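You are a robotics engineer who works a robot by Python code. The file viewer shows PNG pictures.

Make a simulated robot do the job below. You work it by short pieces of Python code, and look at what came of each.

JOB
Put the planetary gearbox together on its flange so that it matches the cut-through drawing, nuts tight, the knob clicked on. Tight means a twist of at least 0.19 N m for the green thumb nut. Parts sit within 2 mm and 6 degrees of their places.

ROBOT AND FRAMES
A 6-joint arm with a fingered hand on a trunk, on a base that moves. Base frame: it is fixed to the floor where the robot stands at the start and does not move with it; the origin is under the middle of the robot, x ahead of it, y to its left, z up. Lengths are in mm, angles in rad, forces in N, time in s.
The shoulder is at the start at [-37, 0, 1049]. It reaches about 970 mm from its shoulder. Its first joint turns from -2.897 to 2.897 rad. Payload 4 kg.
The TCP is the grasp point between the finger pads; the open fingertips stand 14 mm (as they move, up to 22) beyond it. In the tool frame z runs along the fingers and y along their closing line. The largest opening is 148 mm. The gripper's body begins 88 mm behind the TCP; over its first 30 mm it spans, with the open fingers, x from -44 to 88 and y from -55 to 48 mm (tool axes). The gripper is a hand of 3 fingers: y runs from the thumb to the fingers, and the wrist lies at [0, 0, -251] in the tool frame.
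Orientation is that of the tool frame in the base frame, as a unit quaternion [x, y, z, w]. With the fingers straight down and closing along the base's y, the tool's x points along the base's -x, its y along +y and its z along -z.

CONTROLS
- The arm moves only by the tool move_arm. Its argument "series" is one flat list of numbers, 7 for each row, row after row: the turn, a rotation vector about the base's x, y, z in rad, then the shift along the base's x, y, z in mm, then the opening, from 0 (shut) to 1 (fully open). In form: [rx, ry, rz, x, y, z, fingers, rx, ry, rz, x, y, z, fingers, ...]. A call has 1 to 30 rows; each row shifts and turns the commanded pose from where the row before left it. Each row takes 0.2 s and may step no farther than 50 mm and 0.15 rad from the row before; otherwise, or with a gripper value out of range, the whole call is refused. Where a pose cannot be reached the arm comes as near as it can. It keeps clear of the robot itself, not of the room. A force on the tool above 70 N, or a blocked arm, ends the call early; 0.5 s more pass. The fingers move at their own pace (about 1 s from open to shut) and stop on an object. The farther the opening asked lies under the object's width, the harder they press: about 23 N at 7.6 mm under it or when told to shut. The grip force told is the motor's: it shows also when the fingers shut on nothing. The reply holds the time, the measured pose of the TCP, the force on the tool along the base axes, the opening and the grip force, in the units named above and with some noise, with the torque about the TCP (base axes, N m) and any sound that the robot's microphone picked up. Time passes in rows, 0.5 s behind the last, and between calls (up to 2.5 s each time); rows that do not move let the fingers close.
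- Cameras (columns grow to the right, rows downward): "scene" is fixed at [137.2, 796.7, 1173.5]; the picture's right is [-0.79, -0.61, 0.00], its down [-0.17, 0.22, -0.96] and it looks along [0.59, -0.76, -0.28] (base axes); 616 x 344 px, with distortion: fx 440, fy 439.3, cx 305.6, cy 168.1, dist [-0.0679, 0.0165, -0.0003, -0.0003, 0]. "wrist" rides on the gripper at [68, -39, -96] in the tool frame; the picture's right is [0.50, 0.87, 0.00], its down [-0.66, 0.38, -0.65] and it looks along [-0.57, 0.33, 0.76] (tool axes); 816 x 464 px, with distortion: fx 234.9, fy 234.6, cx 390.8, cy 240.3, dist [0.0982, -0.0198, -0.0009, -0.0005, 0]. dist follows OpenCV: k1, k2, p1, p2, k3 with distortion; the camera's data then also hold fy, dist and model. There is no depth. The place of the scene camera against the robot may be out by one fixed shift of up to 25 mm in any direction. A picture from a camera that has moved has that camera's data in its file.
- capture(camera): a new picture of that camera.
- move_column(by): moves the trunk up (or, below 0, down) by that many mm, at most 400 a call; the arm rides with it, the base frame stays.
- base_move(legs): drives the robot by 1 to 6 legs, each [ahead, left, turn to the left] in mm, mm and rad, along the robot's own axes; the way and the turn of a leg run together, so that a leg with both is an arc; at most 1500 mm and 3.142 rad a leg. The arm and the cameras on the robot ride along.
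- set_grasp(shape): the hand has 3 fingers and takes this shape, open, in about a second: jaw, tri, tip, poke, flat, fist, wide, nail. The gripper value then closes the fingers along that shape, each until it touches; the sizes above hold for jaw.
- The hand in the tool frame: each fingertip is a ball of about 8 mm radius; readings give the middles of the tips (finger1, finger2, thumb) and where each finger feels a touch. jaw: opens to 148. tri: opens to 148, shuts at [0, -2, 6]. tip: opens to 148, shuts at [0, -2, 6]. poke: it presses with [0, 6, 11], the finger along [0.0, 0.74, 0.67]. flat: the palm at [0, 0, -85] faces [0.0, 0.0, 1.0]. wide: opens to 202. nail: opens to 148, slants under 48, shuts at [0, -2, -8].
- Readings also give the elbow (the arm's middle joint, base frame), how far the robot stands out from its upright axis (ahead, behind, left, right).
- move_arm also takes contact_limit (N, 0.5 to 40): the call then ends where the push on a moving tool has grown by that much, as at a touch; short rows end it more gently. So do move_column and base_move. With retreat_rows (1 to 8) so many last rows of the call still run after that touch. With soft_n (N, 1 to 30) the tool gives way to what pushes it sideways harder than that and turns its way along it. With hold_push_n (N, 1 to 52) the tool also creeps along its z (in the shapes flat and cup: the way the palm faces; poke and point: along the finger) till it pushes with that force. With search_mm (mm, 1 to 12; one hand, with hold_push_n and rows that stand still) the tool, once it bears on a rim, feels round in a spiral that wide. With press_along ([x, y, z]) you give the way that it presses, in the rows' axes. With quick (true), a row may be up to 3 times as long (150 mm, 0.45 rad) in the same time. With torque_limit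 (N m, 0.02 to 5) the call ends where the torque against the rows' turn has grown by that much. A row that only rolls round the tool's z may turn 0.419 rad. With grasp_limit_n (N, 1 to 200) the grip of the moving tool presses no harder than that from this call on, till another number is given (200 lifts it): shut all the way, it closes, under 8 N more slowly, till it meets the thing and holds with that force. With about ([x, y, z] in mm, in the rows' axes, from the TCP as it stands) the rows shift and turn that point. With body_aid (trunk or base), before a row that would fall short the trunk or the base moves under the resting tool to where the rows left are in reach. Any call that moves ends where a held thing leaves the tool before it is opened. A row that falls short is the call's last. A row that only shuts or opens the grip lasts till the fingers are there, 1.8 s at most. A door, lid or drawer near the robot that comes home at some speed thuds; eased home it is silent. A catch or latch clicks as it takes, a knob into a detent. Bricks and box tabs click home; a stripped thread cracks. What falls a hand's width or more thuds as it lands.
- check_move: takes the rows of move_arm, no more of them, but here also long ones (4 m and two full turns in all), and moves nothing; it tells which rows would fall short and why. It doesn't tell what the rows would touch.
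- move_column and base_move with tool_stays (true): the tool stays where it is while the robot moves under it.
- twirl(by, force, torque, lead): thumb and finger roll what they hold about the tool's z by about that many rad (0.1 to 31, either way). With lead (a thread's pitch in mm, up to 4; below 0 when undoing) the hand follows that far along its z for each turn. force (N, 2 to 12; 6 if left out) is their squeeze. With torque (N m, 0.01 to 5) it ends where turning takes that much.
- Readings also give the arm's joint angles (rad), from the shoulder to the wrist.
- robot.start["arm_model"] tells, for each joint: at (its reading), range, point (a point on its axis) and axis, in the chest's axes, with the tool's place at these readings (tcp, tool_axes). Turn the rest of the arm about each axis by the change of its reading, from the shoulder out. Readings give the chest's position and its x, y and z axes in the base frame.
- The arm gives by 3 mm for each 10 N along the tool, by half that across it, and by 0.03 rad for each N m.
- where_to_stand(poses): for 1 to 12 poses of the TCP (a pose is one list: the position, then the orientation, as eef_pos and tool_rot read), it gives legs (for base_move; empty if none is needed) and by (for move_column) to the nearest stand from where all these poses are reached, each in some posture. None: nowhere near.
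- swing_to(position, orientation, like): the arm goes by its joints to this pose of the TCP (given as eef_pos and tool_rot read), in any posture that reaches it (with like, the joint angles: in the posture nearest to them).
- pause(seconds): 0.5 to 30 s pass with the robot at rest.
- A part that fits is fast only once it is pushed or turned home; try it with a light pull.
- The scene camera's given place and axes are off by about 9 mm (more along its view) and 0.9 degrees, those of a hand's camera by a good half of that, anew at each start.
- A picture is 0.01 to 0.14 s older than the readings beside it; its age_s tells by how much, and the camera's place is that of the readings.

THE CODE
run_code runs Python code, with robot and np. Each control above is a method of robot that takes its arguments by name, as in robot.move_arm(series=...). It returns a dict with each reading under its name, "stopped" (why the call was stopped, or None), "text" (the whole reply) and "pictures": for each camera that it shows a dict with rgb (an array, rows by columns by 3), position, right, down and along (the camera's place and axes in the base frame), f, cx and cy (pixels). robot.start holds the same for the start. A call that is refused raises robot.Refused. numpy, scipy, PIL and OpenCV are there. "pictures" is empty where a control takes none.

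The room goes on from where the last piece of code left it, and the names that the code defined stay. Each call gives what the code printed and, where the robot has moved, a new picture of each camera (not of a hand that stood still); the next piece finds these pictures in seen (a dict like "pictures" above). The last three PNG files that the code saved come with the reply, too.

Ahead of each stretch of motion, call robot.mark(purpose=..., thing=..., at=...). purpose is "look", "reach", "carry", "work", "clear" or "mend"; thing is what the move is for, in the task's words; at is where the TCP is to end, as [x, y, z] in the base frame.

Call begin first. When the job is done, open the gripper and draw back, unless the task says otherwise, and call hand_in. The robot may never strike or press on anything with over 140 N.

Request:
begin()

```text
The code runs in /workdir/runs/start0.
time: 0.0
eef_pos: [323.6, -121.2, 1023.4]
tool_rot: [0.0, 1.0, 0.0, 0.0]
contact_force: [0.3, -0.2, 0.4]
wrist_torque: [0.0, -0.01, 0.02]
finger_gap: 147.8
grasp_force: 0.1
shape: jaw
fingertips: [[71.2, 41.8, 6.5], [-71.1, 40.7, 6.1], [-0.8, -81.9, 5.9]]
joint angles: [0.368, -0.098, 0.0, 2.04, 0.075, 1.031, -1.972]
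elbow: [31.0, -0.7, 1419.2]
trunk travel left (down, up): [-200.0, 117.0]
robot x, y, heading: [-4.5, -2.3, 0.003]
stands out: [406.0, 309.0, 356.0, 260.0]
chest position: [-66.4, 0.2, 1054.2]
chest axes: [[0.9839, 0.0, -0.1789], [0.0, 1.0, 0.0], [0.1789, 0.0, 0.9839]]
at 0 s; pictures: scene, wrist
```

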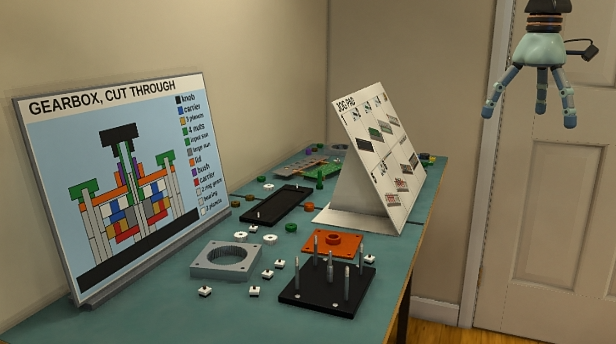

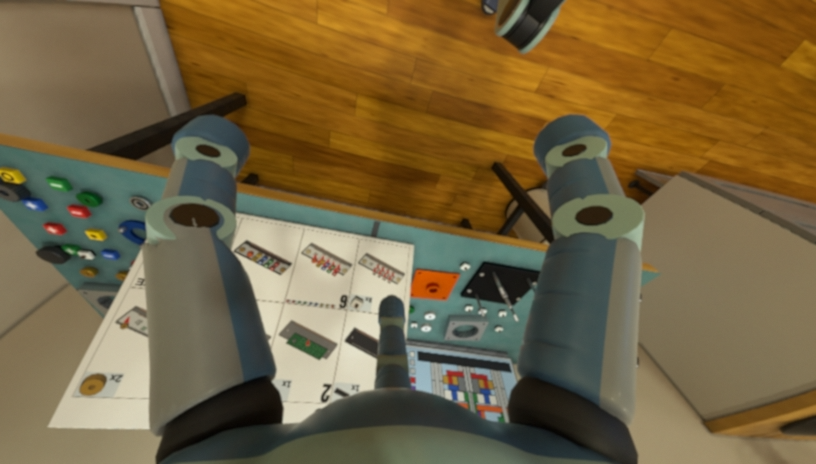

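```python
import cv2
from PIL import Image
print(robot.start.keys())
for k,v in robot.start.items():
    if k not in('pictures','text'): print(k,v)
P=robot.start['pictures']
for c in P:
    print(c,{k:(v if k!='rgb' else v.shape) for k,v in P[c].items()})
def crop(pic,box,s,name):
    im=pic['rgb'] if isinstance(pic,dict) else pic
    x0,y0,x1,y1=box
    Image.fromarray(cv2.resize(np.ascontiguousarray(im[y0:y1,x0:x1]),None,fx=s,fy=s,interpolation=cv2.INTER_CUBIC)).save(name)
crop(P['scene'],(0,60,250,320),5,'a.png')
crop(P['scene'],(170,130,450,340),5,'b.png')
crop(P['wrist'],(380,230,560,430),6,'c.png')
```

```text
dict_keys(['stopped', 'text', 'time', 'eef_pos', 'tool_rot', 'contact_force', 'wrist_torque', 'finger_gap', 'grasp_force', 'shape', 'fingertips', 'joint angles', 'elbow', 'trunk travel left (down, up)', 'robot x, y, heading', 'stands out', 'chest position', 'chest axes', 'pictures', 'arm_model'])
stopped None
time 0.0
eef_pos [323.6, -121.2, 1023.4]
tool_rot [0.0, 1.0, 0.0, 0.0]
contact_force [0.3, -0.2, 0.4]
wrist_torque [0.0, -0.01, 0.02]
finger_gap 147.8
grasp_force 0.1
shape jaw
fingertips [[71.2, 41.8, 6.5], [-71.1, 40.7, 6.1], [-0.8, -81.9, 5.9]]
joint angles [0.368, -0.098, 0.0, 2.04, 0.075, 1.031, -1.972]
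elbow [31.0, -0.7, 1419.2]
trunk travel left (down, up) [-200.0, 117.0]
robot x, y, heading [-4.5, -2.3, 0.003]
stands out [406.0, 309.0, 356.0, 260.0]
chest position [-66.4, 0.2, 1054.2]
chest axes [[0.9839, 0.0, -0.1789], [0.0, 1.0, 0.0], [0.1789, 0.0, 0.9839]]
arm_model {'at': [0.36826, -0.09721, 0.0, 2.03977, 0.07505, 1.03219, -1.97222], 'range': [[-2.86234, 2.86234], [-1.46608, 2.05949], [0.0, 0.0], [0.03491, 2.56563], [-2.86234, 2.86234], [-2.00713, 2.00713], [-3.00197, 3.00197]], 'point': [[30.0, 0.0, -167.5], [30.0, 0.0, 0.0], [19.8, 3.9, 111.8], [31.4, -0.5, 376.3], [140.4, -42.6, 371.6], [344.7, -121.4, 286.2], [357.2, -121.4, 217.4]], 'axis': [[0.0, 0.0, -1.0], [0.36, 0.9329, 0.0], [0.0, 0.0, 0.0], [0.36, 0.9329, 0.0], [0.8692, -0.3354, -0.3632], [0.3844, 0.9205, 0.0699], [0.179, 0.0, -0.9839]], 'slides': [False, False, False, False, False, False, False], 'tcp': [389.5, -121.4, 39.6], 'tool_axes': [[-0.9839, 0.0001, -0.179], [0.0001, 1.0, 0.0], [0.179, 0.0, -0.9839]]}
scene {'position': array([ 137.2,  796.7, 1173.5]), 'right': array([-0.7901, -0.6129,  0.    ]), 'down': array([-0.1728,  0.2227, -0.9595]), 'along': array([ 0.5881, -0.7581, -0.2818]), 'f': 440.0, 'cx': 305.6, 'cy': 168.1, 'fy': 439.3, 'dist': array([-0.0679,  0.0165, -0.0003, -0.0003,  0.    ]), 'model': 'radial', 'age_s': 0.071, 'rgb': (344, 616, 3)}
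wrist {'position': array([ 256.2, -161.3, 1119.8]), 'right': array([-0.5  ,  0.866, -0.002]), 'down': array([0.6551, 0.3798, 0.6531]), 'along': array([ 0.5663,  0.3254, -0.7573]), 'f': 234.9, 'cx': 390.8, 'cy': 240.3, 'fy': 234.6, 'dist': array([ 0.0982, -0.0198, -0.0009, -0.0005,  0.    ]), 'model': 'radial', 'age_s': 0.033, 'rgb': (464, 816, 3)}
at 0 s; pictures: a.png, b.png, c.png
```

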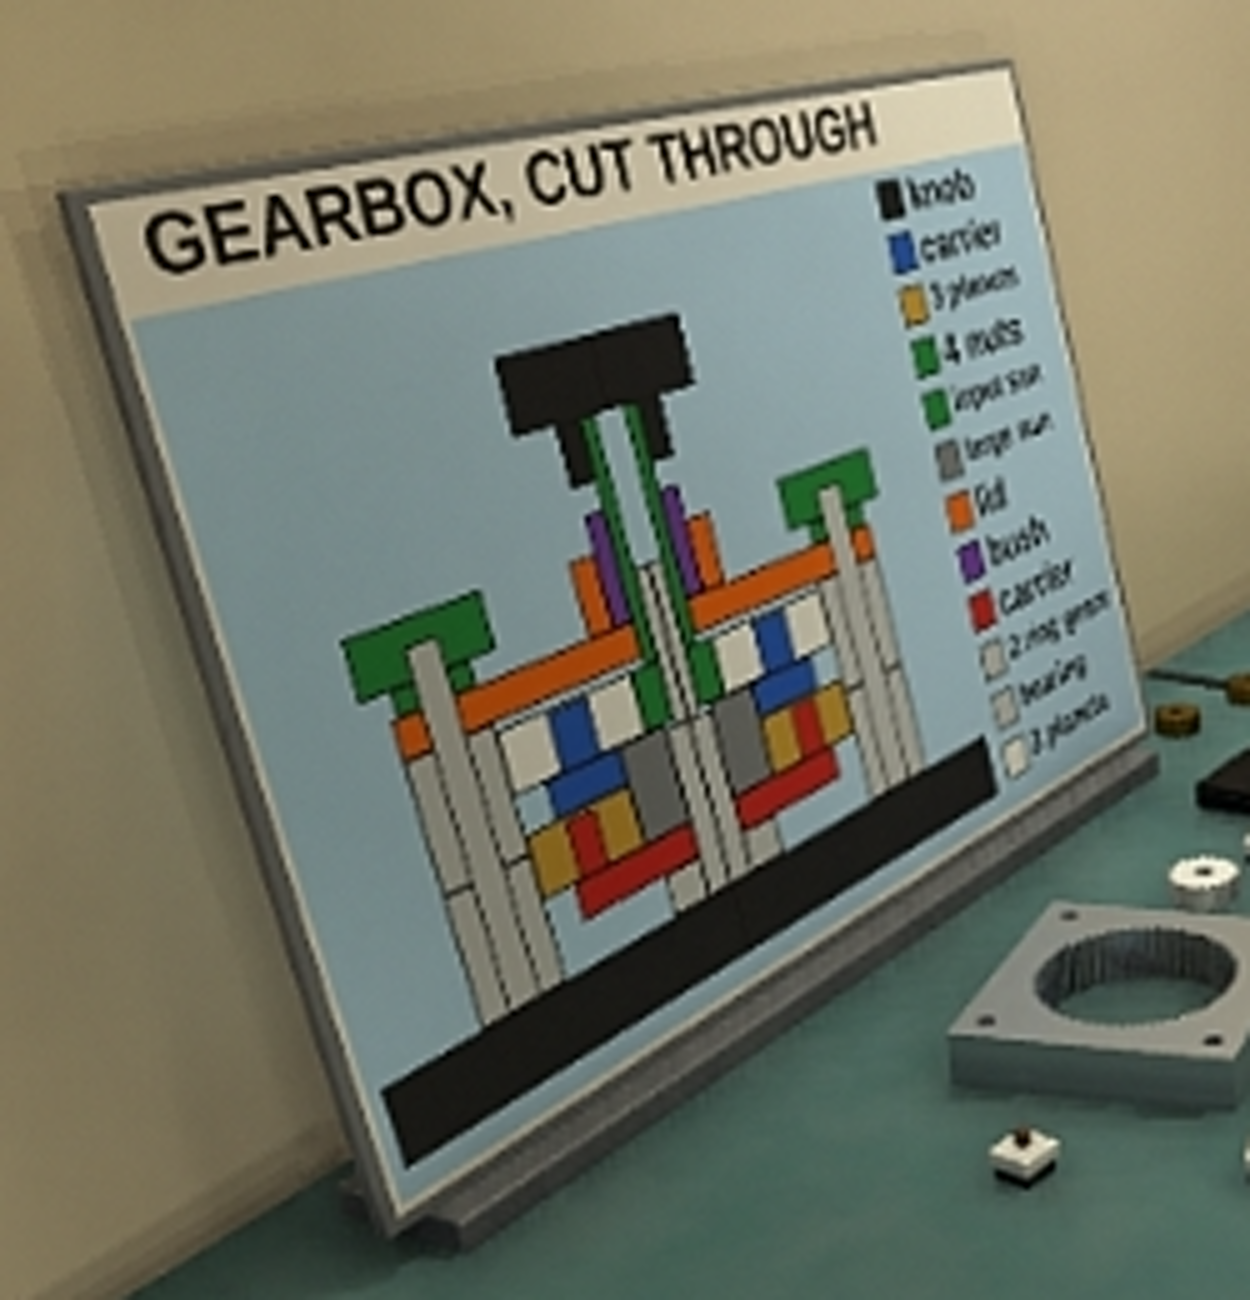

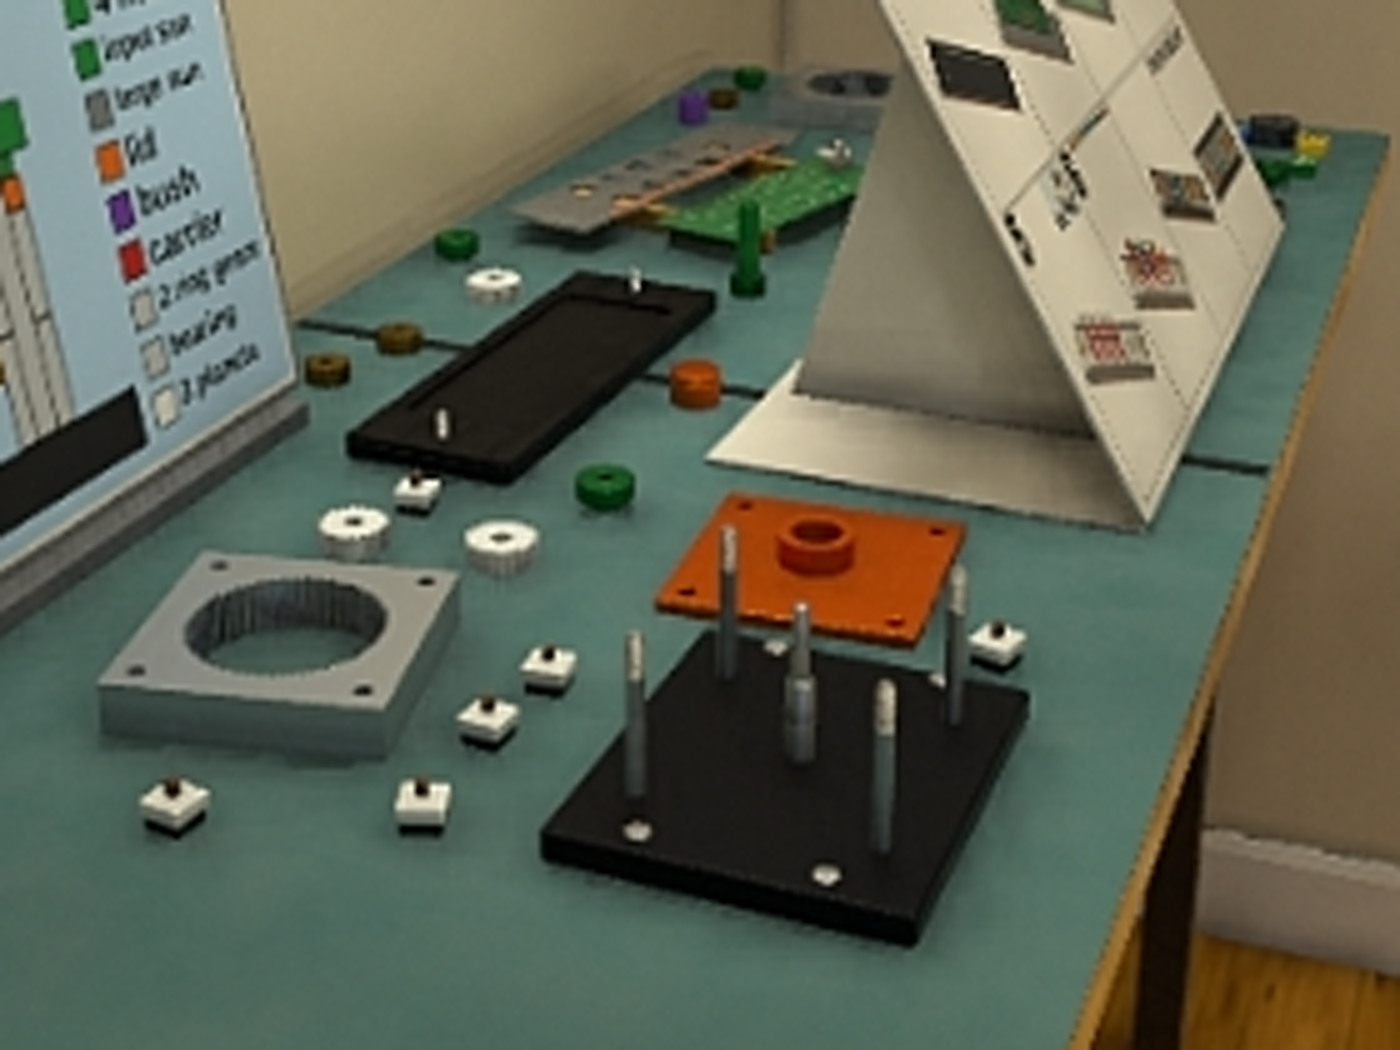

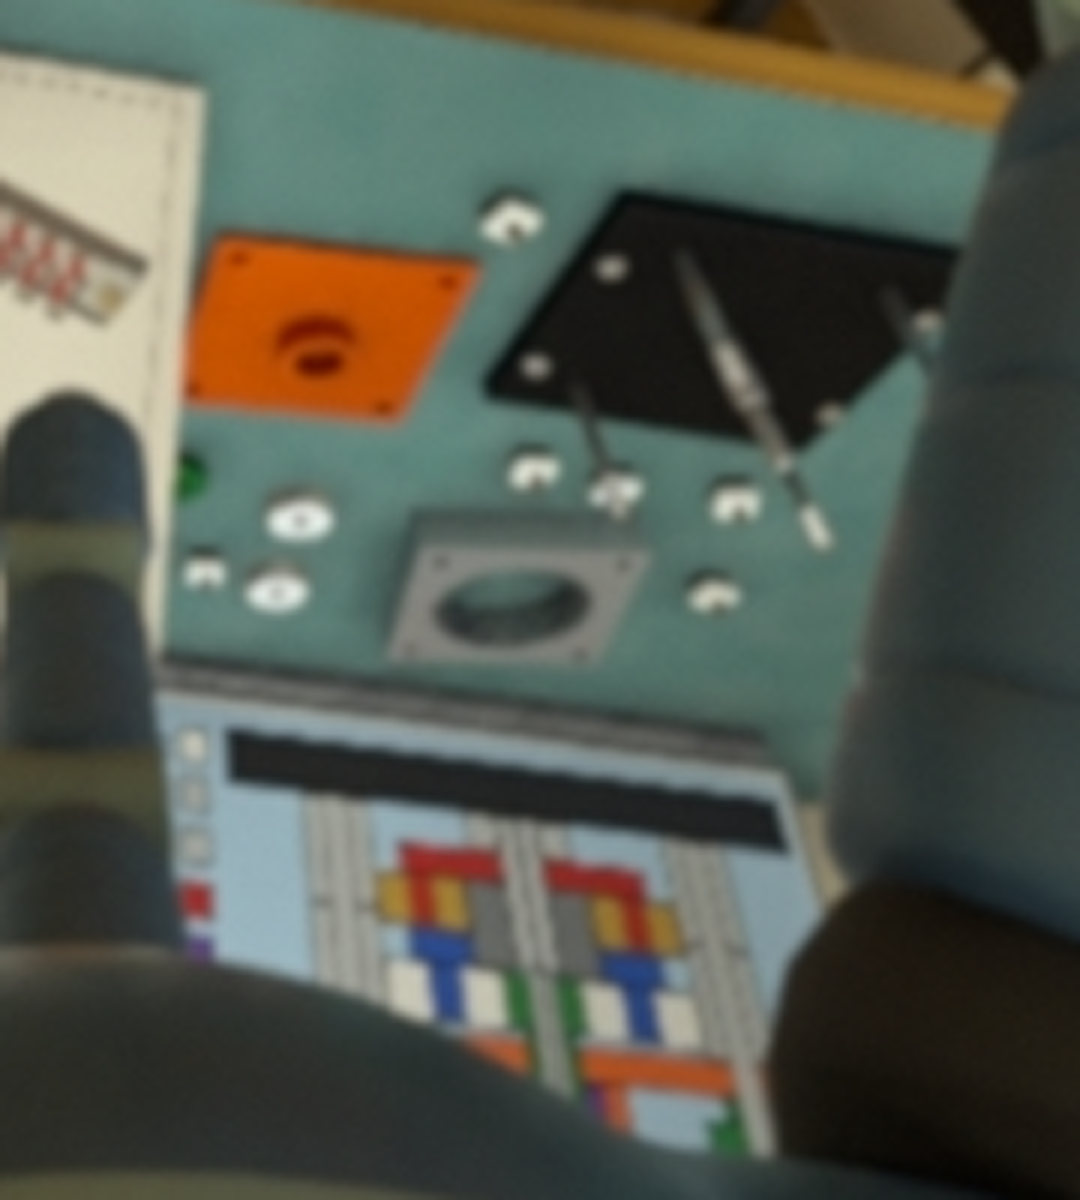

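```python
from scipy.spatial.transform import Rotation as Rot
def avg(cam,n=8):
    ims=[];ps=[]
    for i in range(n):
        r=robot.capture(camera=cam)
        p=r['pictures'][cam]; ims.append(p['rgb'].astype(np.float32)); ps.append(p)
    q=dict(ps[-1]); q['rgbf']=np.mean(ims,0); q['rgb']=np.clip(q['rgbf']+.5,0,255).astype(np.uint8)
    for k in('position','right','down','along'): q[k]=np.mean([p[k] for p in ps],0)
    return q,r
S0,r=avg('scene',10)
print(r['text'])
W0,r=avg('wrist',10)
print(r['text'])
def KD(p): return np.array([[p['f'],0,p['cx']],[0,p['fy'],p['cy']],[0,0,1.]]),np.array(p['dist'],float)
def Rc(p):
    M=np.array([p['right'],p['down'],p['along']],float)
    u,s,v=np.linalg.svd(M); return u@v
def ray(p,uv):
    K,D=KD(p)
    n=cv2.undistortPointsIter(np.array(uv,float).reshape(-1,1,2),K,D,None,None,(3,100,1e-10)).reshape(-1,2)
    d=np.c_[n,np.ones(len(n))]@Rc(p)
    return d/np.linalg.norm(d,axis=1)[:,None]
def proj(p,X):
    X=np.atleast_2d(np.array(X,float)); K,D=KD(p)
    c=(X-p['position'])@Rc(p).T
    x=c[:,0]/c[:,2];y=c[:,1]/c[:,2];r2=x*x+y*y
    f=1+D[0]*r2+D[1]*r2**2+D[4]*r2**3
    xd=x*f+2*D[2]*x*y+D[3]*(r2+2*x*x); yd=y*f+D[2]*(r2+2*y*y)+2*D[3]*x*y
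    return np.c_[K[0,0]*xd+K[0,2],K[1,1]*yd+K[1,2]]
def onz(p,uv,z):
    d=ray(p,uv); t=(z-p['position'][2])/d[:,2]
    return p['position']+d*t[:,None]
def tri(obs):
    A=np.zeros((3,3));b=np.zeros(3)
    for p,uv in obs:
        d=ray(p,uv)[0];M=np.eye(3)-np.outer(d,d);A+=M;b+=M@p['position']
    X=np.linalg.solve(A,b)
    return X,[np.round(proj(p,X)[0]-uv,1) for p,uv in obs]
def sb(x,y): return (170+(x+.5)/5-.5,130+(y+.5)/5-.5)
def wc(x,y): return (380+(x+.5)/6-.5,230+(y+.5)/6-.5)
for n,a,b in [('lid hole1',(745,505),(195,387)),('lid2',(937,531),(237,259)),('lid3',(895,622),(447,283)),('lid4',(686,592),(383,407)),('planet',(501,538),(300,521)),('planet',(354,522),(276,593)),('screw',(776,648),(536,366)),('screw',(937,681),(611,267)),('screw',(637,830),(830,414)),('screw',(826,875),(928,322)),('ring',(218,566),(411,640)),('ring',(426,581),(440,562)),('ring',(363,690),(624,564)),('ring',(135,670),(580,654)),('stud',(634,632),(826,547))]:
    print(n,*tri([(S0,sb(*a)),(W0,wc(*b))]))
# rectify drawing
K,D=KD(S0)
src=np.array([(88/5,60+205/5),(1010/5,60+68/5),(1145/5,60+730/5),(397/5,60+1222/5)])-.4
und=cv2.undistortPoints(src.reshape(-1,1,2),K,D).reshape(-1,2)
Wd,Hd=1500,1100
H=cv2.getPerspectiveTransform(np.float32([(0,0),(Wd,0),(Wd,Hd),(0,Hd)]),und.astype(np.float32))
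gx,gy=np.meshgrid(np.arange(Wd),np.arange(Hd))
q=np.stack([gx,gy,np.ones_like(gx)],-1).reshape(-1,3)@H.T; q/=q[:,2:]
uv=proj(S0,S0['position']+q@Rc(S0)).reshape(Hd,Wd,2).astype(np.float32)
Image.fromarray(cv2.remap(S0['rgb'],uv[...,0],uv[...,1],cv2.INTER_CUBIC)).save('a.png')
crop(W0,(0,130,200,330),6,'b.png')
crop(S0,(240,130,450,220),7,'c.png')
```

```text
taken
taken
lid hole1 [631.58922791 111.14607448 784.97884873] [array([1.1, 1.7]), array([-0.5,  1.8])]
lid2 [557.59555673  81.06560698 785.38321017] [array([0.6, 0.7]), array([-0.3,  0.8])]
lid3 [531.2915904  154.78441501 783.09601847] [array([0.4, 0.5]), array([-0.2,  0.6])]
lid4 [606.61999632 184.41080936 782.04930637] [array([1.1, 1.6]), array([-0.4,  1.5])]
planet [687.11317476 201.31134134 786.41961412] [array([1.2, 2.2]), array([-0.4,  2. ])]
planet [743.25863788 228.28469068 786.1021837 ] [array([1.4, 2.7]), array([-0.4,  2.4])]
screw [547.6748912  208.69299929 788.89071978] [array([0.7, 0.9]), array([-0.2,  0.9])]
screw [490.6689903  191.9445918  788.55023856] [array([0.3, 0.3]), array([-0.1,  0.3])]
screw [516.51161261 327.46701173 784.92370917] [array([0.9, 1.2]), array([-0.3,  0.9])]
screw [458.05492304 310.09719219 785.06902069] [array([0.1, 0.1]), array([-0. ,  0.1])]
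ring [740.03950949 301.44850794 792.61649241] [array([2.1, 4.1]), array([-0.5,  3.4])]
ring [670.28605796 261.33505865 795.72041993] [array([1.4, 2.4]), array([-0.4,  2.1])]
ring [632.93934178 331.02087903 793.21487783] [array([1.5, 2.6]), array([-0.3,  2. ])]
ring [704.02093559 371.79843617 792.79317235] [array([1.7, 3.2]), array([-0.3,  2.4])]
stud [531.29658013 309.0049285  840.63312969] [array([1.3, 2. ]), array([-0.3,  1.8])]
at 0 s; pictures: a.png, b.png, c.png
```

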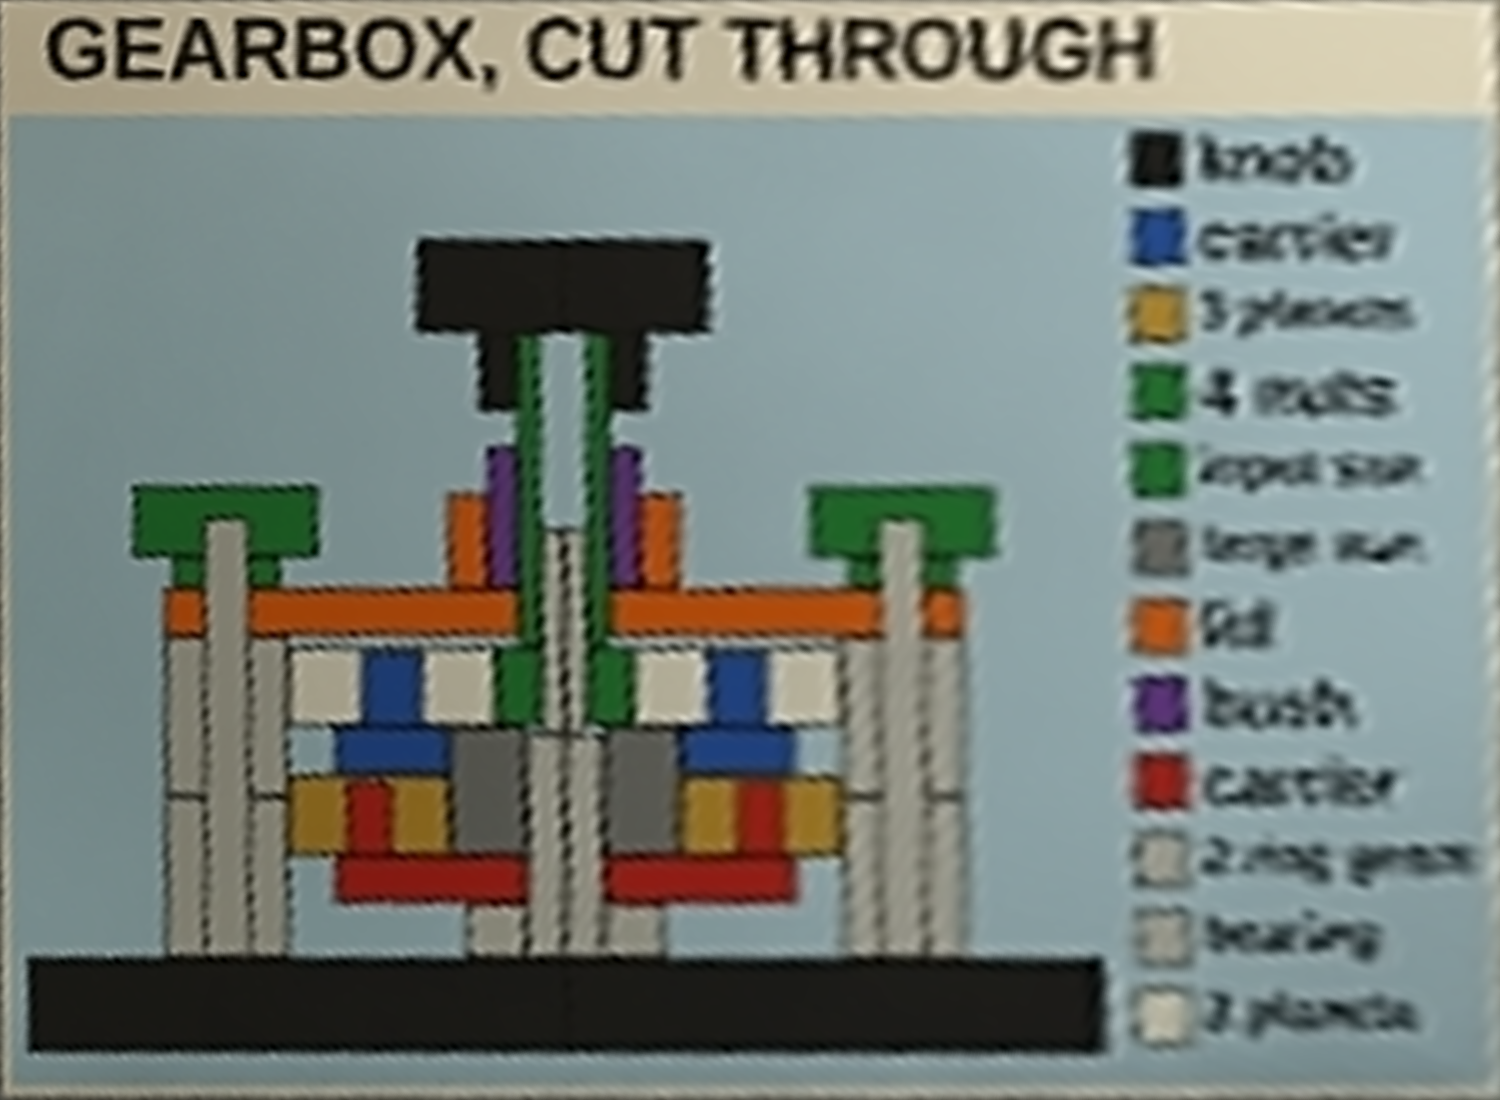

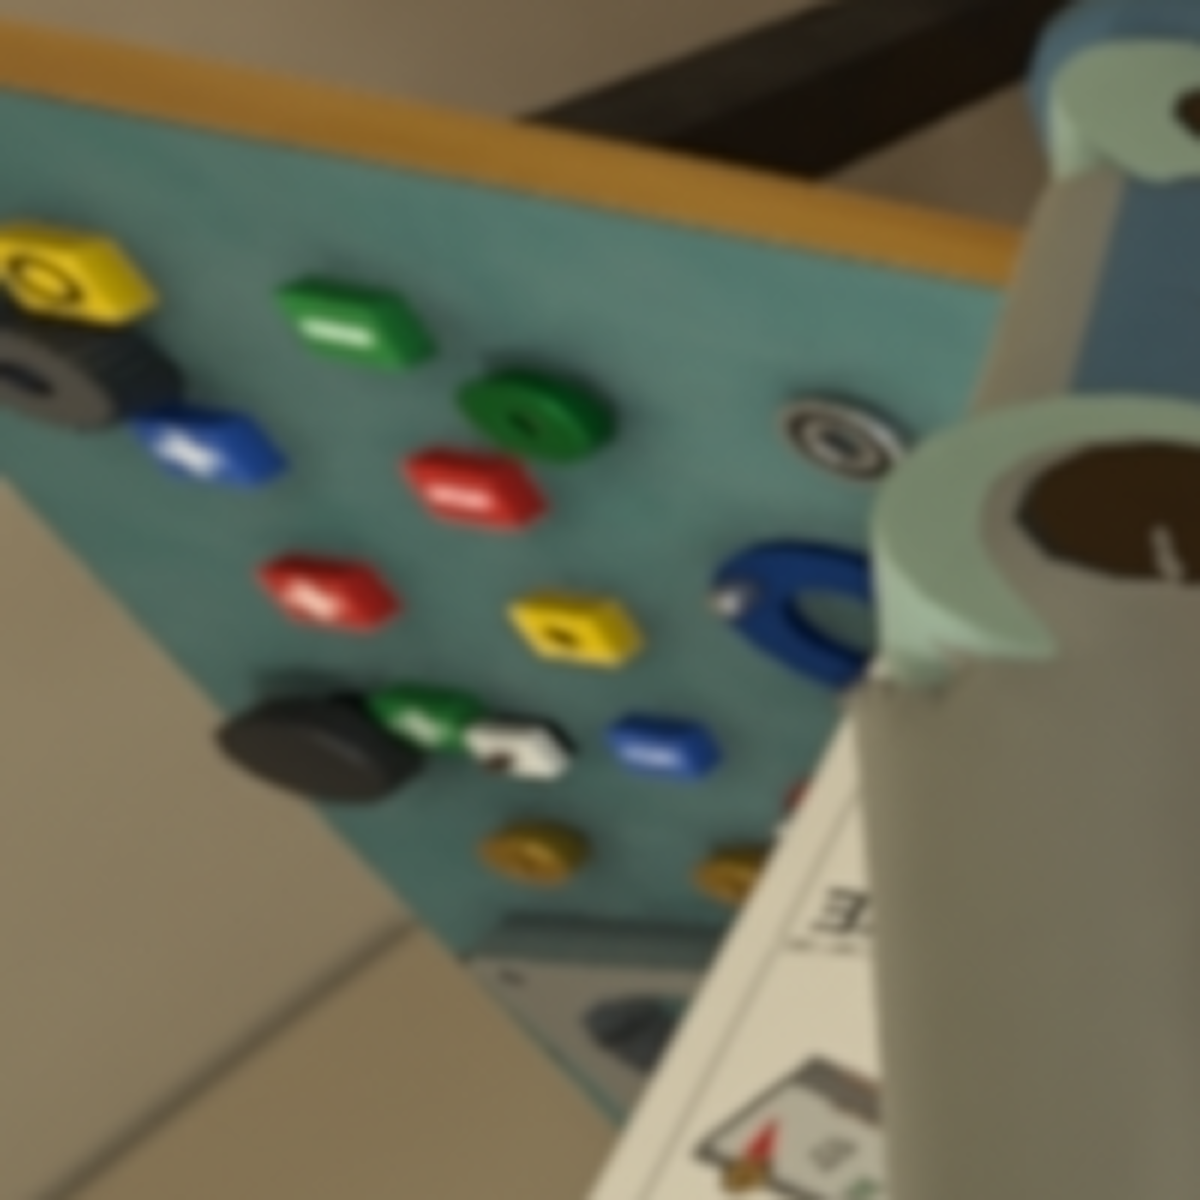

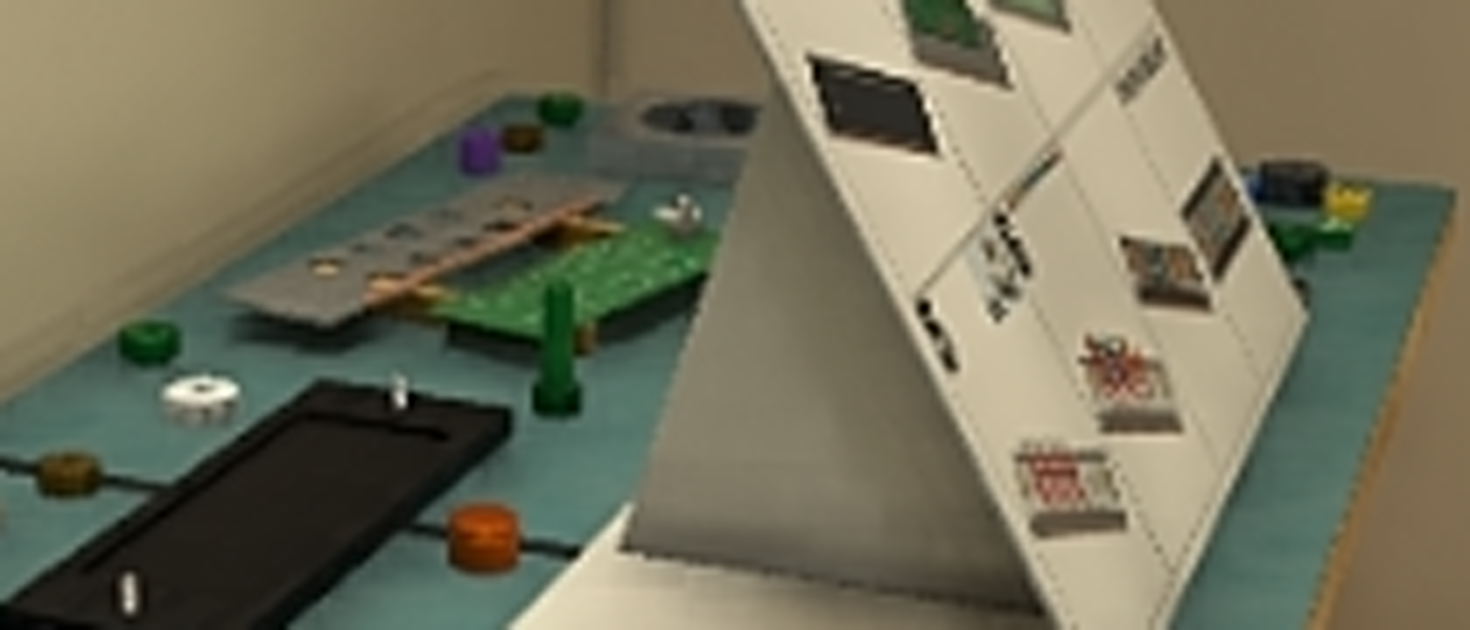

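```python
def topview(p,z,x0,x1,y0,y1,s,grid=100):
    # up = +x, left = +y
    xs=x1-(np.arange(int((x1-x0)*s))+.5)/s; ys=y1-(np.arange(int((y1-y0)*s))+.5)/s
    Y,X=np.meshgrid(ys,xs)
    Pt=np.c_[X.ravel(),Y.ravel(),np.full(X.size,z)]
    uv=proj(p,Pt).reshape(X.shape+(2,)).astype(np.float32)
    c=(Pt-p['position'])@Rc(p).T
    bad=((c[:,2]<1)|(np.hypot(c[:,0],c[:,1])>2.05*c[:,2])).reshape(X.shape)
    im=cv2.remap(p['rgb'],uv[...,0],uv[...,1],cv2.INTER_CUBIC); im[bad]=0
    if grid:
        for x in np.arange(np.ceil(x0/grid)*grid,x1,grid):
            r=int((x1-x)*s); im[r]=(im[r]*.6+np.array([255,255,0])*.4); cv2.putText(im,'%g'%x,(2,r-2),0,.45,(255,255,0),1)
        for y in np.arange(np.floor(y1/grid)*grid,y0,-grid):
            c=int((y1-y)*s); im[:,c]=(im[:,c]*.6+np.array([255,255,0])*.4); cv2.putText(im,'%g'%y,(c+2,12),0,.45,(255,255,0),1)
    return im
def save(im,n): Image.fromarray(im).save(n)
save(topview(S0,778,300,1200,-600,700,1.1),'a.png')
save(topview(W0,778,300,1200,-600,700,1.1),'b.png')
for n,a,b in [('card top L',(332,102),None)]:pass
crop(S0,(300,70,460,250),6,'c.png')
```

```text
Traceback (most recent call last):
  File "code3", line 17, in <module>
    save(topview(S0,778,300,1200,-600,700,1.1),'a.png')
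         ~~~~~~~^^^^^^^^^^^^^^^^^^^^^^^^^^^^^^
  File "code3", line 12, in topview
    r=int((x1-x)*s); im[r]=(im[r]*.6+np.array([255,255,0])*.4); cv2.putText(im,'%g'%x,(2,r-2),0,.45,(255,255,0),1)
                            ~~^^^
IndexError: index 990 is out of bounds for axis 0 with size 990
at 0 s; pictures: none, as the robot has not moved
```

```python
def topview(p,z,x0,x1,y0,y1,s,grid=100):
    xs=x1-(np.arange(int((x1-x0)*s))+.5)/s; ys=y1-(np.arange(int((y1-y0)*s))+.5)/s
    Y,X=np.meshgrid(ys,xs)
    Pt=np.c_[X.ravel(),Y.ravel(),np.full(X.size,z)]
    uv=proj(p,Pt).reshape(X.shape+(2,)).astype(np.float32)
    c=(Pt-p['position'])@Rc(p).T
    bad=((c[:,2]<1)|(np.hypot(c[:,0],c[:,1])>2.05*c[:,2])).reshape(X.shape)
    im=cv2.remap(p['rgb'],uv[...,0],uv[...,1],cv2.INTER_CUBIC); im[bad]=0
    if grid:
        for x in np.arange(np.ceil(x0/grid)*grid,x1,grid):
            r=min(int((x1-x)*s),im.shape[0]-1); im[r]=(im[r]*.6+np.array([255,255,0])*.4); cv2.putText(im,'%g'%x,(2,r-2),0,.45,(255,255,0),1)
        for y in np.arange(np.floor(y1/grid)*grid,y0,-grid):
            c=min(int((y1-y)*s),im.shape[1]-1); im[:,c]=(im[:,c]*.6+np.array([255,255,0])*.4); cv2.putText(im,'%g'%y,(c+2,12),0,.45,(255,255,0),1)
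    return im
save(topview(S0,778,300,1200,-600,700,1.1),'a.png')
save(topview(W0,778,300,1200,-600,700,1.1),'b.png')
crop(S0,(300,70,460,250),6,'c.png')
```

```text
at 0 s; pictures: a.png, b.png, c.png
```

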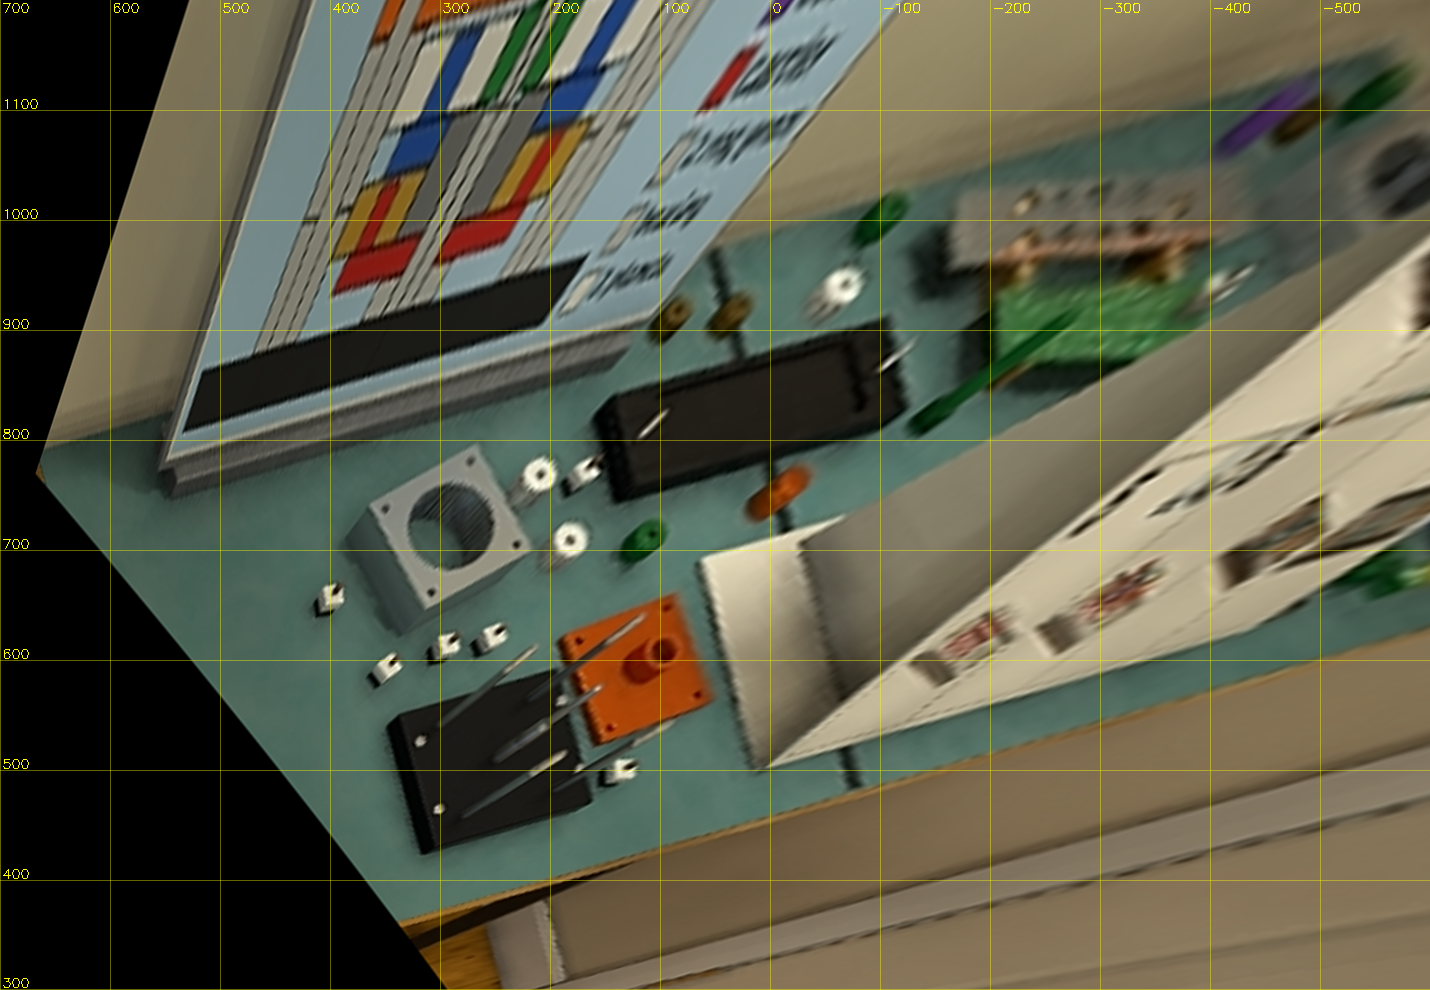

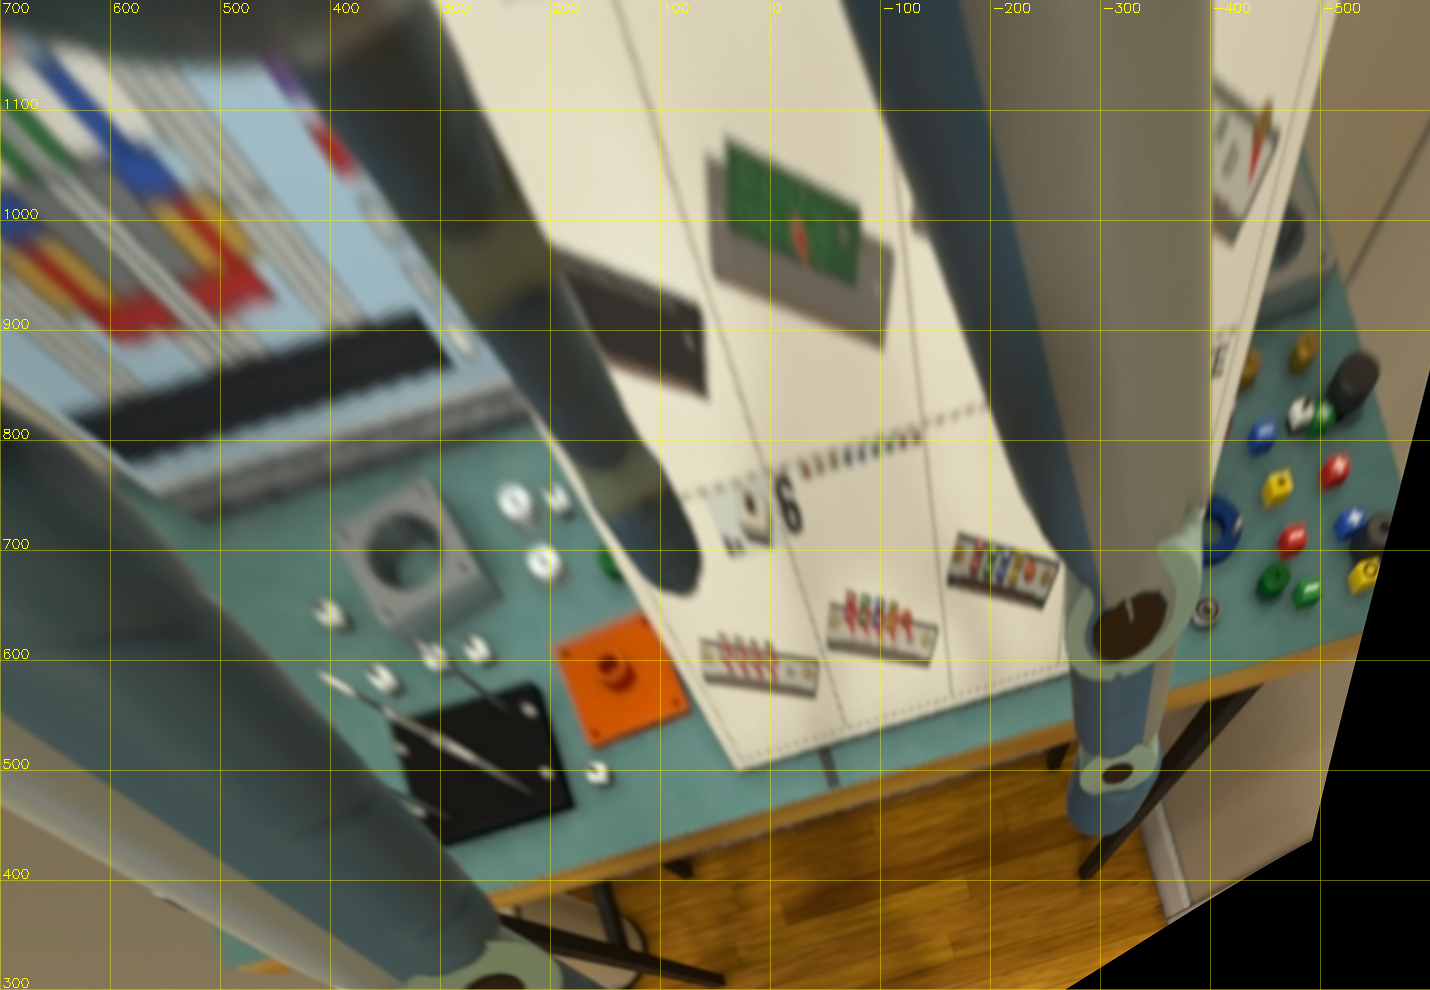

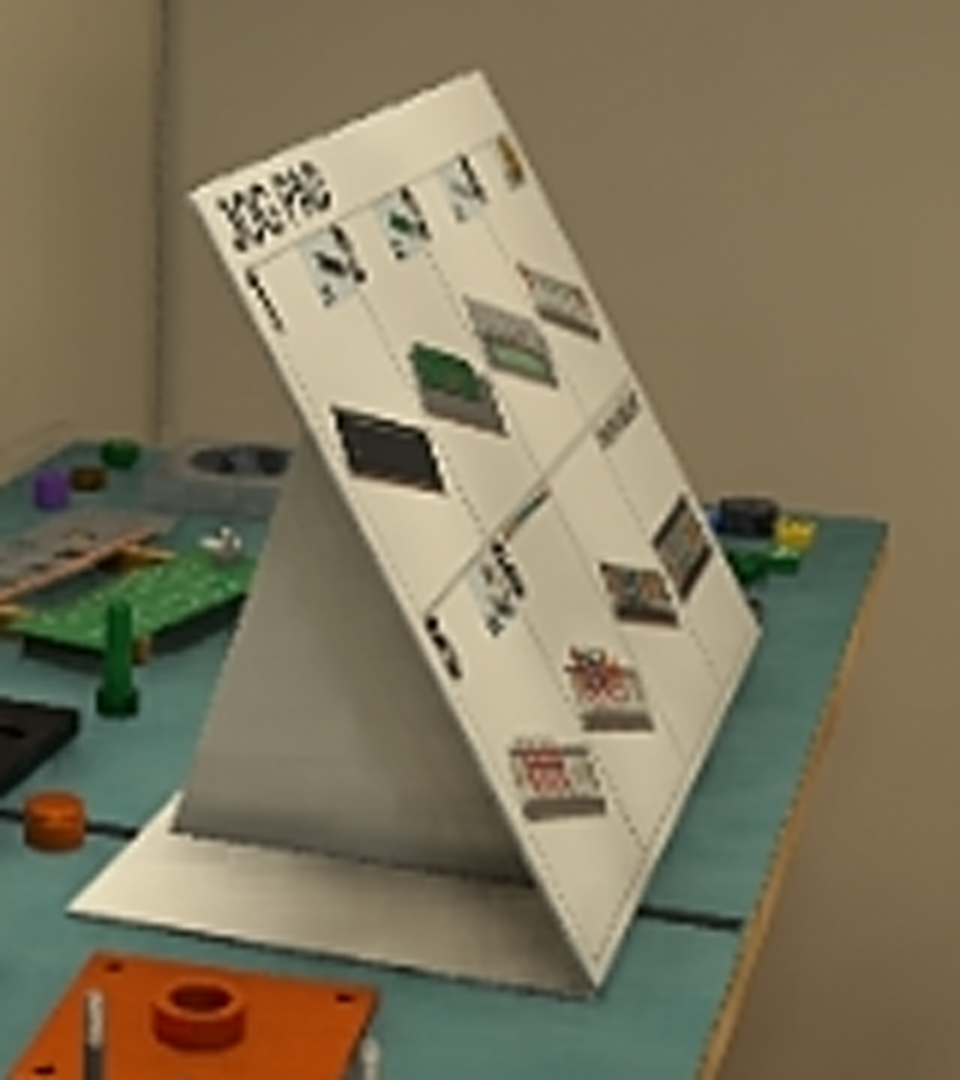

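```python
print('card TR',tri([(S0,(379.6,81.3)),(W0,(49,427))]))
print('card BL',tri([(S0,(399,235.5)),(W0,(414,245))]))
TH=np.radians(16); E1=np.array([np.cos(TH),np.sin(TH),0]);E2=np.array([-np.sin(TH),np.cos(TH),0])
def T(X): X=np.array(X,float); return np.round(np.stack([X@E1,X@E2,X[...,2]],-1),1)
def B(a,b,z): return a*E1+b*E2+np.array([0,0,z])
BL=onz(S0,(399,235.5),775)[0]; BK=onz(S0,(311,221.5),775)[0]; BR=onz(S0,(426.5,175),775)[0]
print(T(BL),T(BK),T(BR))
d=ray(S0,(331.5,102))[0]; t=((BL-S0['position'])@E2)/(d@E2); print('card TL',T(S0['position']+t*d))
d=ray(S0,(379.6,81.3))[0]; t=((BR-S0['position'])@E2)/(d@E2); print('card TR',T(S0['position']+t*d))
print('edge',T(onz(S0,[(385,338),(447,157),(312,144)],775)),T(onz(W0,[(0,140),(655,272)],775)))
print('drawing foot',T(onz(S0,[(93,310),(231,214)],775)))
q=[0,1,0,0]
pts=dict(fl=[505,255,800],bear=[645,-395,790],sun=[715,-545,790],knob=[845,-525,790],ring2=[970,-470,790],far=[1100,-530,790],nut=[990,-100,790],br=[905,90,790],ring1=[700,310,790])
for k,v in pts.items():
    print(k,T(v),robot.where_to_stand(poses=[v+q])['text'], '| with flange:',robot.where_to_stand(poses=[v+q,pts['fl']+q])['text'])
print(robot.where_to_stand(poses=[v+q for v in pts.values()]))
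```

```text
card TR (array([ 732.76700245, -310.45648938, 1049.93456379]), [array([0.4, 4.3]), array([-11.3,  14.2])])
card BL (array([492.48210557,  25.74492302, 786.31696853]), [array([-0.3, -0.3]), array([ 0.2, -0.5])])
[ 483.3 -134.   775. ] [ 683.6 -135.3  775. ] [ 483.2 -599.4  775. ]
card TL [ 638.8 -134.  1049.3]
card TR [ 642.2 -599.4 1052.8]
edge [[ 439.7  209.2  775. ]
 [ 442.  -847.3  775. ]
 [ 957.6 -855.3  775. ]] [[ 447.6 -690.   775. ]
 [ 443.6  379.4  775. ]]
drawing foot [[ 870.8  314.7  775. ]
 [ 875.9 -106.   775. ]]
fl [555.7 105.9 800. ] legs: [[0.0, 75.0, 0.0]]
by: 0.0 | with flange: legs: [[75.0, 0.0, 0.0]]
by: 0.0
bear [ 511.1 -557.5  790. ] legs: [[225.0, -75.0, 0.0]]
by: 0.0 | with flange: legs: [[225.0, -75.0, 0.0]]
by: 0.0
sun [ 537.1 -721.   790. ] legs: [[300.0, -225.0, 0.0]]
by: 0.0 | with flange: legs: [[300.0, -225.0, 0.0]]
by: 0.0
knob [ 667.6 -737.6  790. ] legs: [[375.0, -300.0, 0.0]]
by: 0.0 | with flange: legs: [[375.0, -300.0, 0.0]]
by: 0.0
ring2 [ 802.9 -719.2  790. ] legs: [[450.0, -300.0, 0.0]]
by: 0.0 | with flange: legs: [[450.0, -300.0, 0.0]]
by: 0.0
far [ 911.3 -812.7  790. ] legs: [[525.0, -300.0, 0.0]]
by: -100.0 | with flange: legs: [[525.0, -300.0, 0.0], [0.0, 0.0, 0.262]]
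by: -100.0
nut [ 924.1 -369.   790. ] legs: [[450.0, -75.0, 0.0]]
by: -100.0 | with flange: legs: [[450.0, -225.0, 0.0]]
by: 100.0
br [ 894.7 -162.9  790. ] legs: [[375.0, 0.0, 0.0]]
by: 0.0 | with flange: legs: [[375.0, 0.0, 0.0]]
by: 0.0
ring1 [758.3 105.  790. ] legs: [[225.0, 75.0, 0.0]]
by: 0.0 | with flange: legs: [[225.0, 75.0, 0.0]]
by: 0.0
{'stopped': None, 'text': 'legs: None\nby: None', 'legs': None, 'by': None, 'pictures': {}}
at 0 s; pictures: scene, wrist
```

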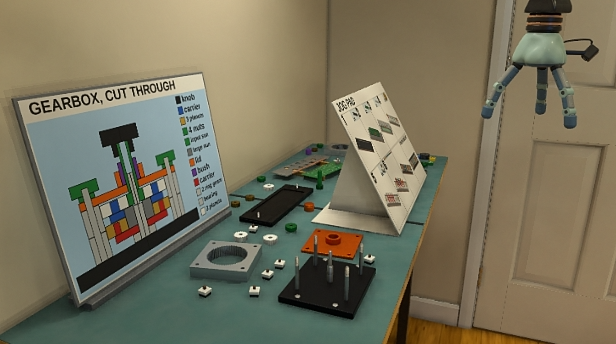

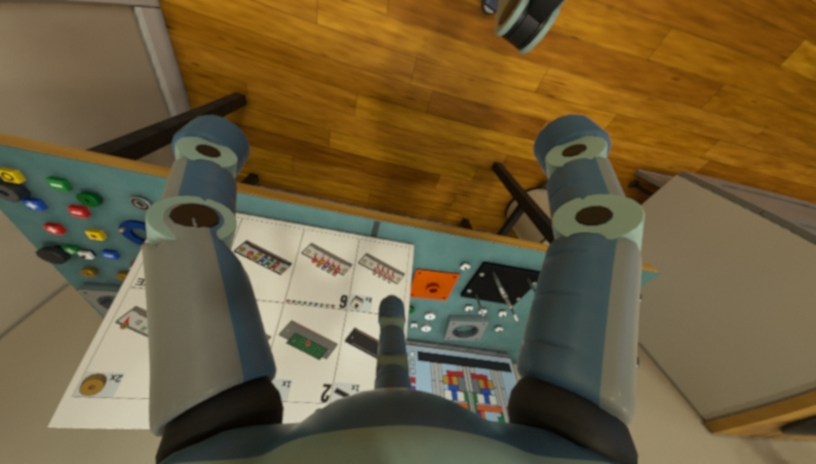

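```python
print('wheel',onz(W0,[(530,52),(500,35),(490,12)],60))
print('legs floor',T(onz(W0,[(243,98),(252,178),(497,168),(465,222)],0)))
for z in (0,200,400): print(z,T(onz(W0,[(243,98),(100,146),(497,168),(550,232)],z)))
crop(W0,(60,0,400,240),4,'a.png'); crop(W0,(400,0,816,300),3,'b.png')
AM=robot.start['arm_model']
def fk(qj,cp,ca,allp=False):
    Rm=np.eye(3);t=np.zeros(3);pts=[]
    for i in range(7):
        p=np.array(AM['point'][i]);a=np.array(AM['axis'][i])
        pts.append(Rm@p+t)
        if np.linalg.norm(a)==0: continue
        Ri=Rot.from_rotvec(a/np.linalg.norm(a)*(qj[i]-AM['at'][i])).as_matrix()
        t=Rm@(p-Ri@p)+t; Rm=Rm@Ri
    C=np.array(ca).T
    X=C@(Rm@np.array(AM['tcp'])+t)+cp; Rt=C@Rm@np.array(AM['tool_axes']).T
    if allp: return X,Rt,np.array(pts)@C.T+cp
    return X,Rt
s=robot.start
X,Rt,pp=fk(s['joint angles'],np.array(s['chest position']),s['chest axes'],True)
np.set_printoptions(precision=2,suppress=True,linewidth=160)
print(X,Rt,pp)
for tgt in ([505,255,800],[505,255,900],[645,-395,790],[600,-121,790],[700,-121,1100]):
    d=np.array(tgt)-s['eef_pos']
    print(tgt,robot.check_move(series=[0,0,0,*map(float,d),1])['text'])
```

```text
wheel [[ 85.38374045 280.92327529  60.        ]
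 [103.51195334 159.98645176  60.        ]
 [ 82.43643387  92.3261193   60.        ]]
legs floor [[ 556.3 -746.     0. ]
 [ 910.2 -763.7    0. ]
 [ 562.2  395.     0. ]
 [ 896.9  392.2    0. ]]
0 [[  556.3  -746.      0. ]
 [  922.2 -1355.3     0. ]
 [  562.2   395.      0. ]
 [  849.1   899.4     0. ]]
200 [[  492.9  -653.1   200. ]
 [  793.5 -1153.5   200. ]
 [  497.9   284.1   200. ]
 [  733.5   698.5   200. ]]
400 [[ 429.6 -560.2  400. ]
 [ 664.9 -951.8  400. ]
 [ 433.5  173.3  400. ]
 [ 617.9  497.5  400. ]]
[ 324.15 -121.19 1023.7 ] [[-1.  0.  0.]
 [ 0.  1. -0.]
 [-0. -0. -1.]] [[ -66.85    0.2   884.03]
 [ -36.88    0.2  1048.83]
 [ -27.      4.13 1160.66]
 [  31.54   -0.19 1418.87]
 [ 137.97  -42.27 1394.81]
 [ 323.79 -121.03 1274.35]
 [ 323.89 -121.08 1204.42]]
[505, 255, 800] every row is in reach
fingertips at the last pose, as now bent (base frame): [[434.0, 296.0, 794.0], [576.0, 296.0, 794.0], [505.0, 173.0, 794.0]]
[505, 255, 900] every row is in reach
fingertips at the last pose, as now bent (base frame): [[434.0, 296.0, 894.0], [576.0, 296.0, 894.0], [505.0, 173.0, 894.0]]
[645, -395, 790] would fall short: row 1 (row 1: the arm is stretched; short by 76.0 mm and 0.0 rad; no clear posture reaches the last pose from here; it does with the base 200.0 mm ahead and 0.0 to the left; it does with the tool turned by [-0.367, -0.367, 0.0] rad about the base axes; with body_aid the robot looks for a place from which the rows are in reach)
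fingertips at the last pose, as now bent (base frame): [[574.0, -354.0, 784.0], [716.0, -354.0, 784.0], [645.0, -477.0, 784.0]]
[600, -121, 790] every row is in reach
fingertips at the last pose, as now bent (base frame): [[529.0, -80.0, 784.0], [671.0, -80.0, 784.0], [600.0, -203.0, 784.0]]
[700, -121, 1100] would fall short: row 1 (row 1: the arm is stretched; short by 83.0 mm and 0.0 rad; no clear posture reaches the last pose from here; it does with the base 200.0 mm ahead and 0.0 to the left; with body_aid the robot looks for a place from which the rows are in reach)
fingertips at the last pose, as now bent (base frame): [[629.0, -80.0, 1094.0], [771.0, -80.0, 1094.0], [700.0, -203.0, 1094.0]]
at 0 s; pictures: scene, wrist, a.png, b.png
```

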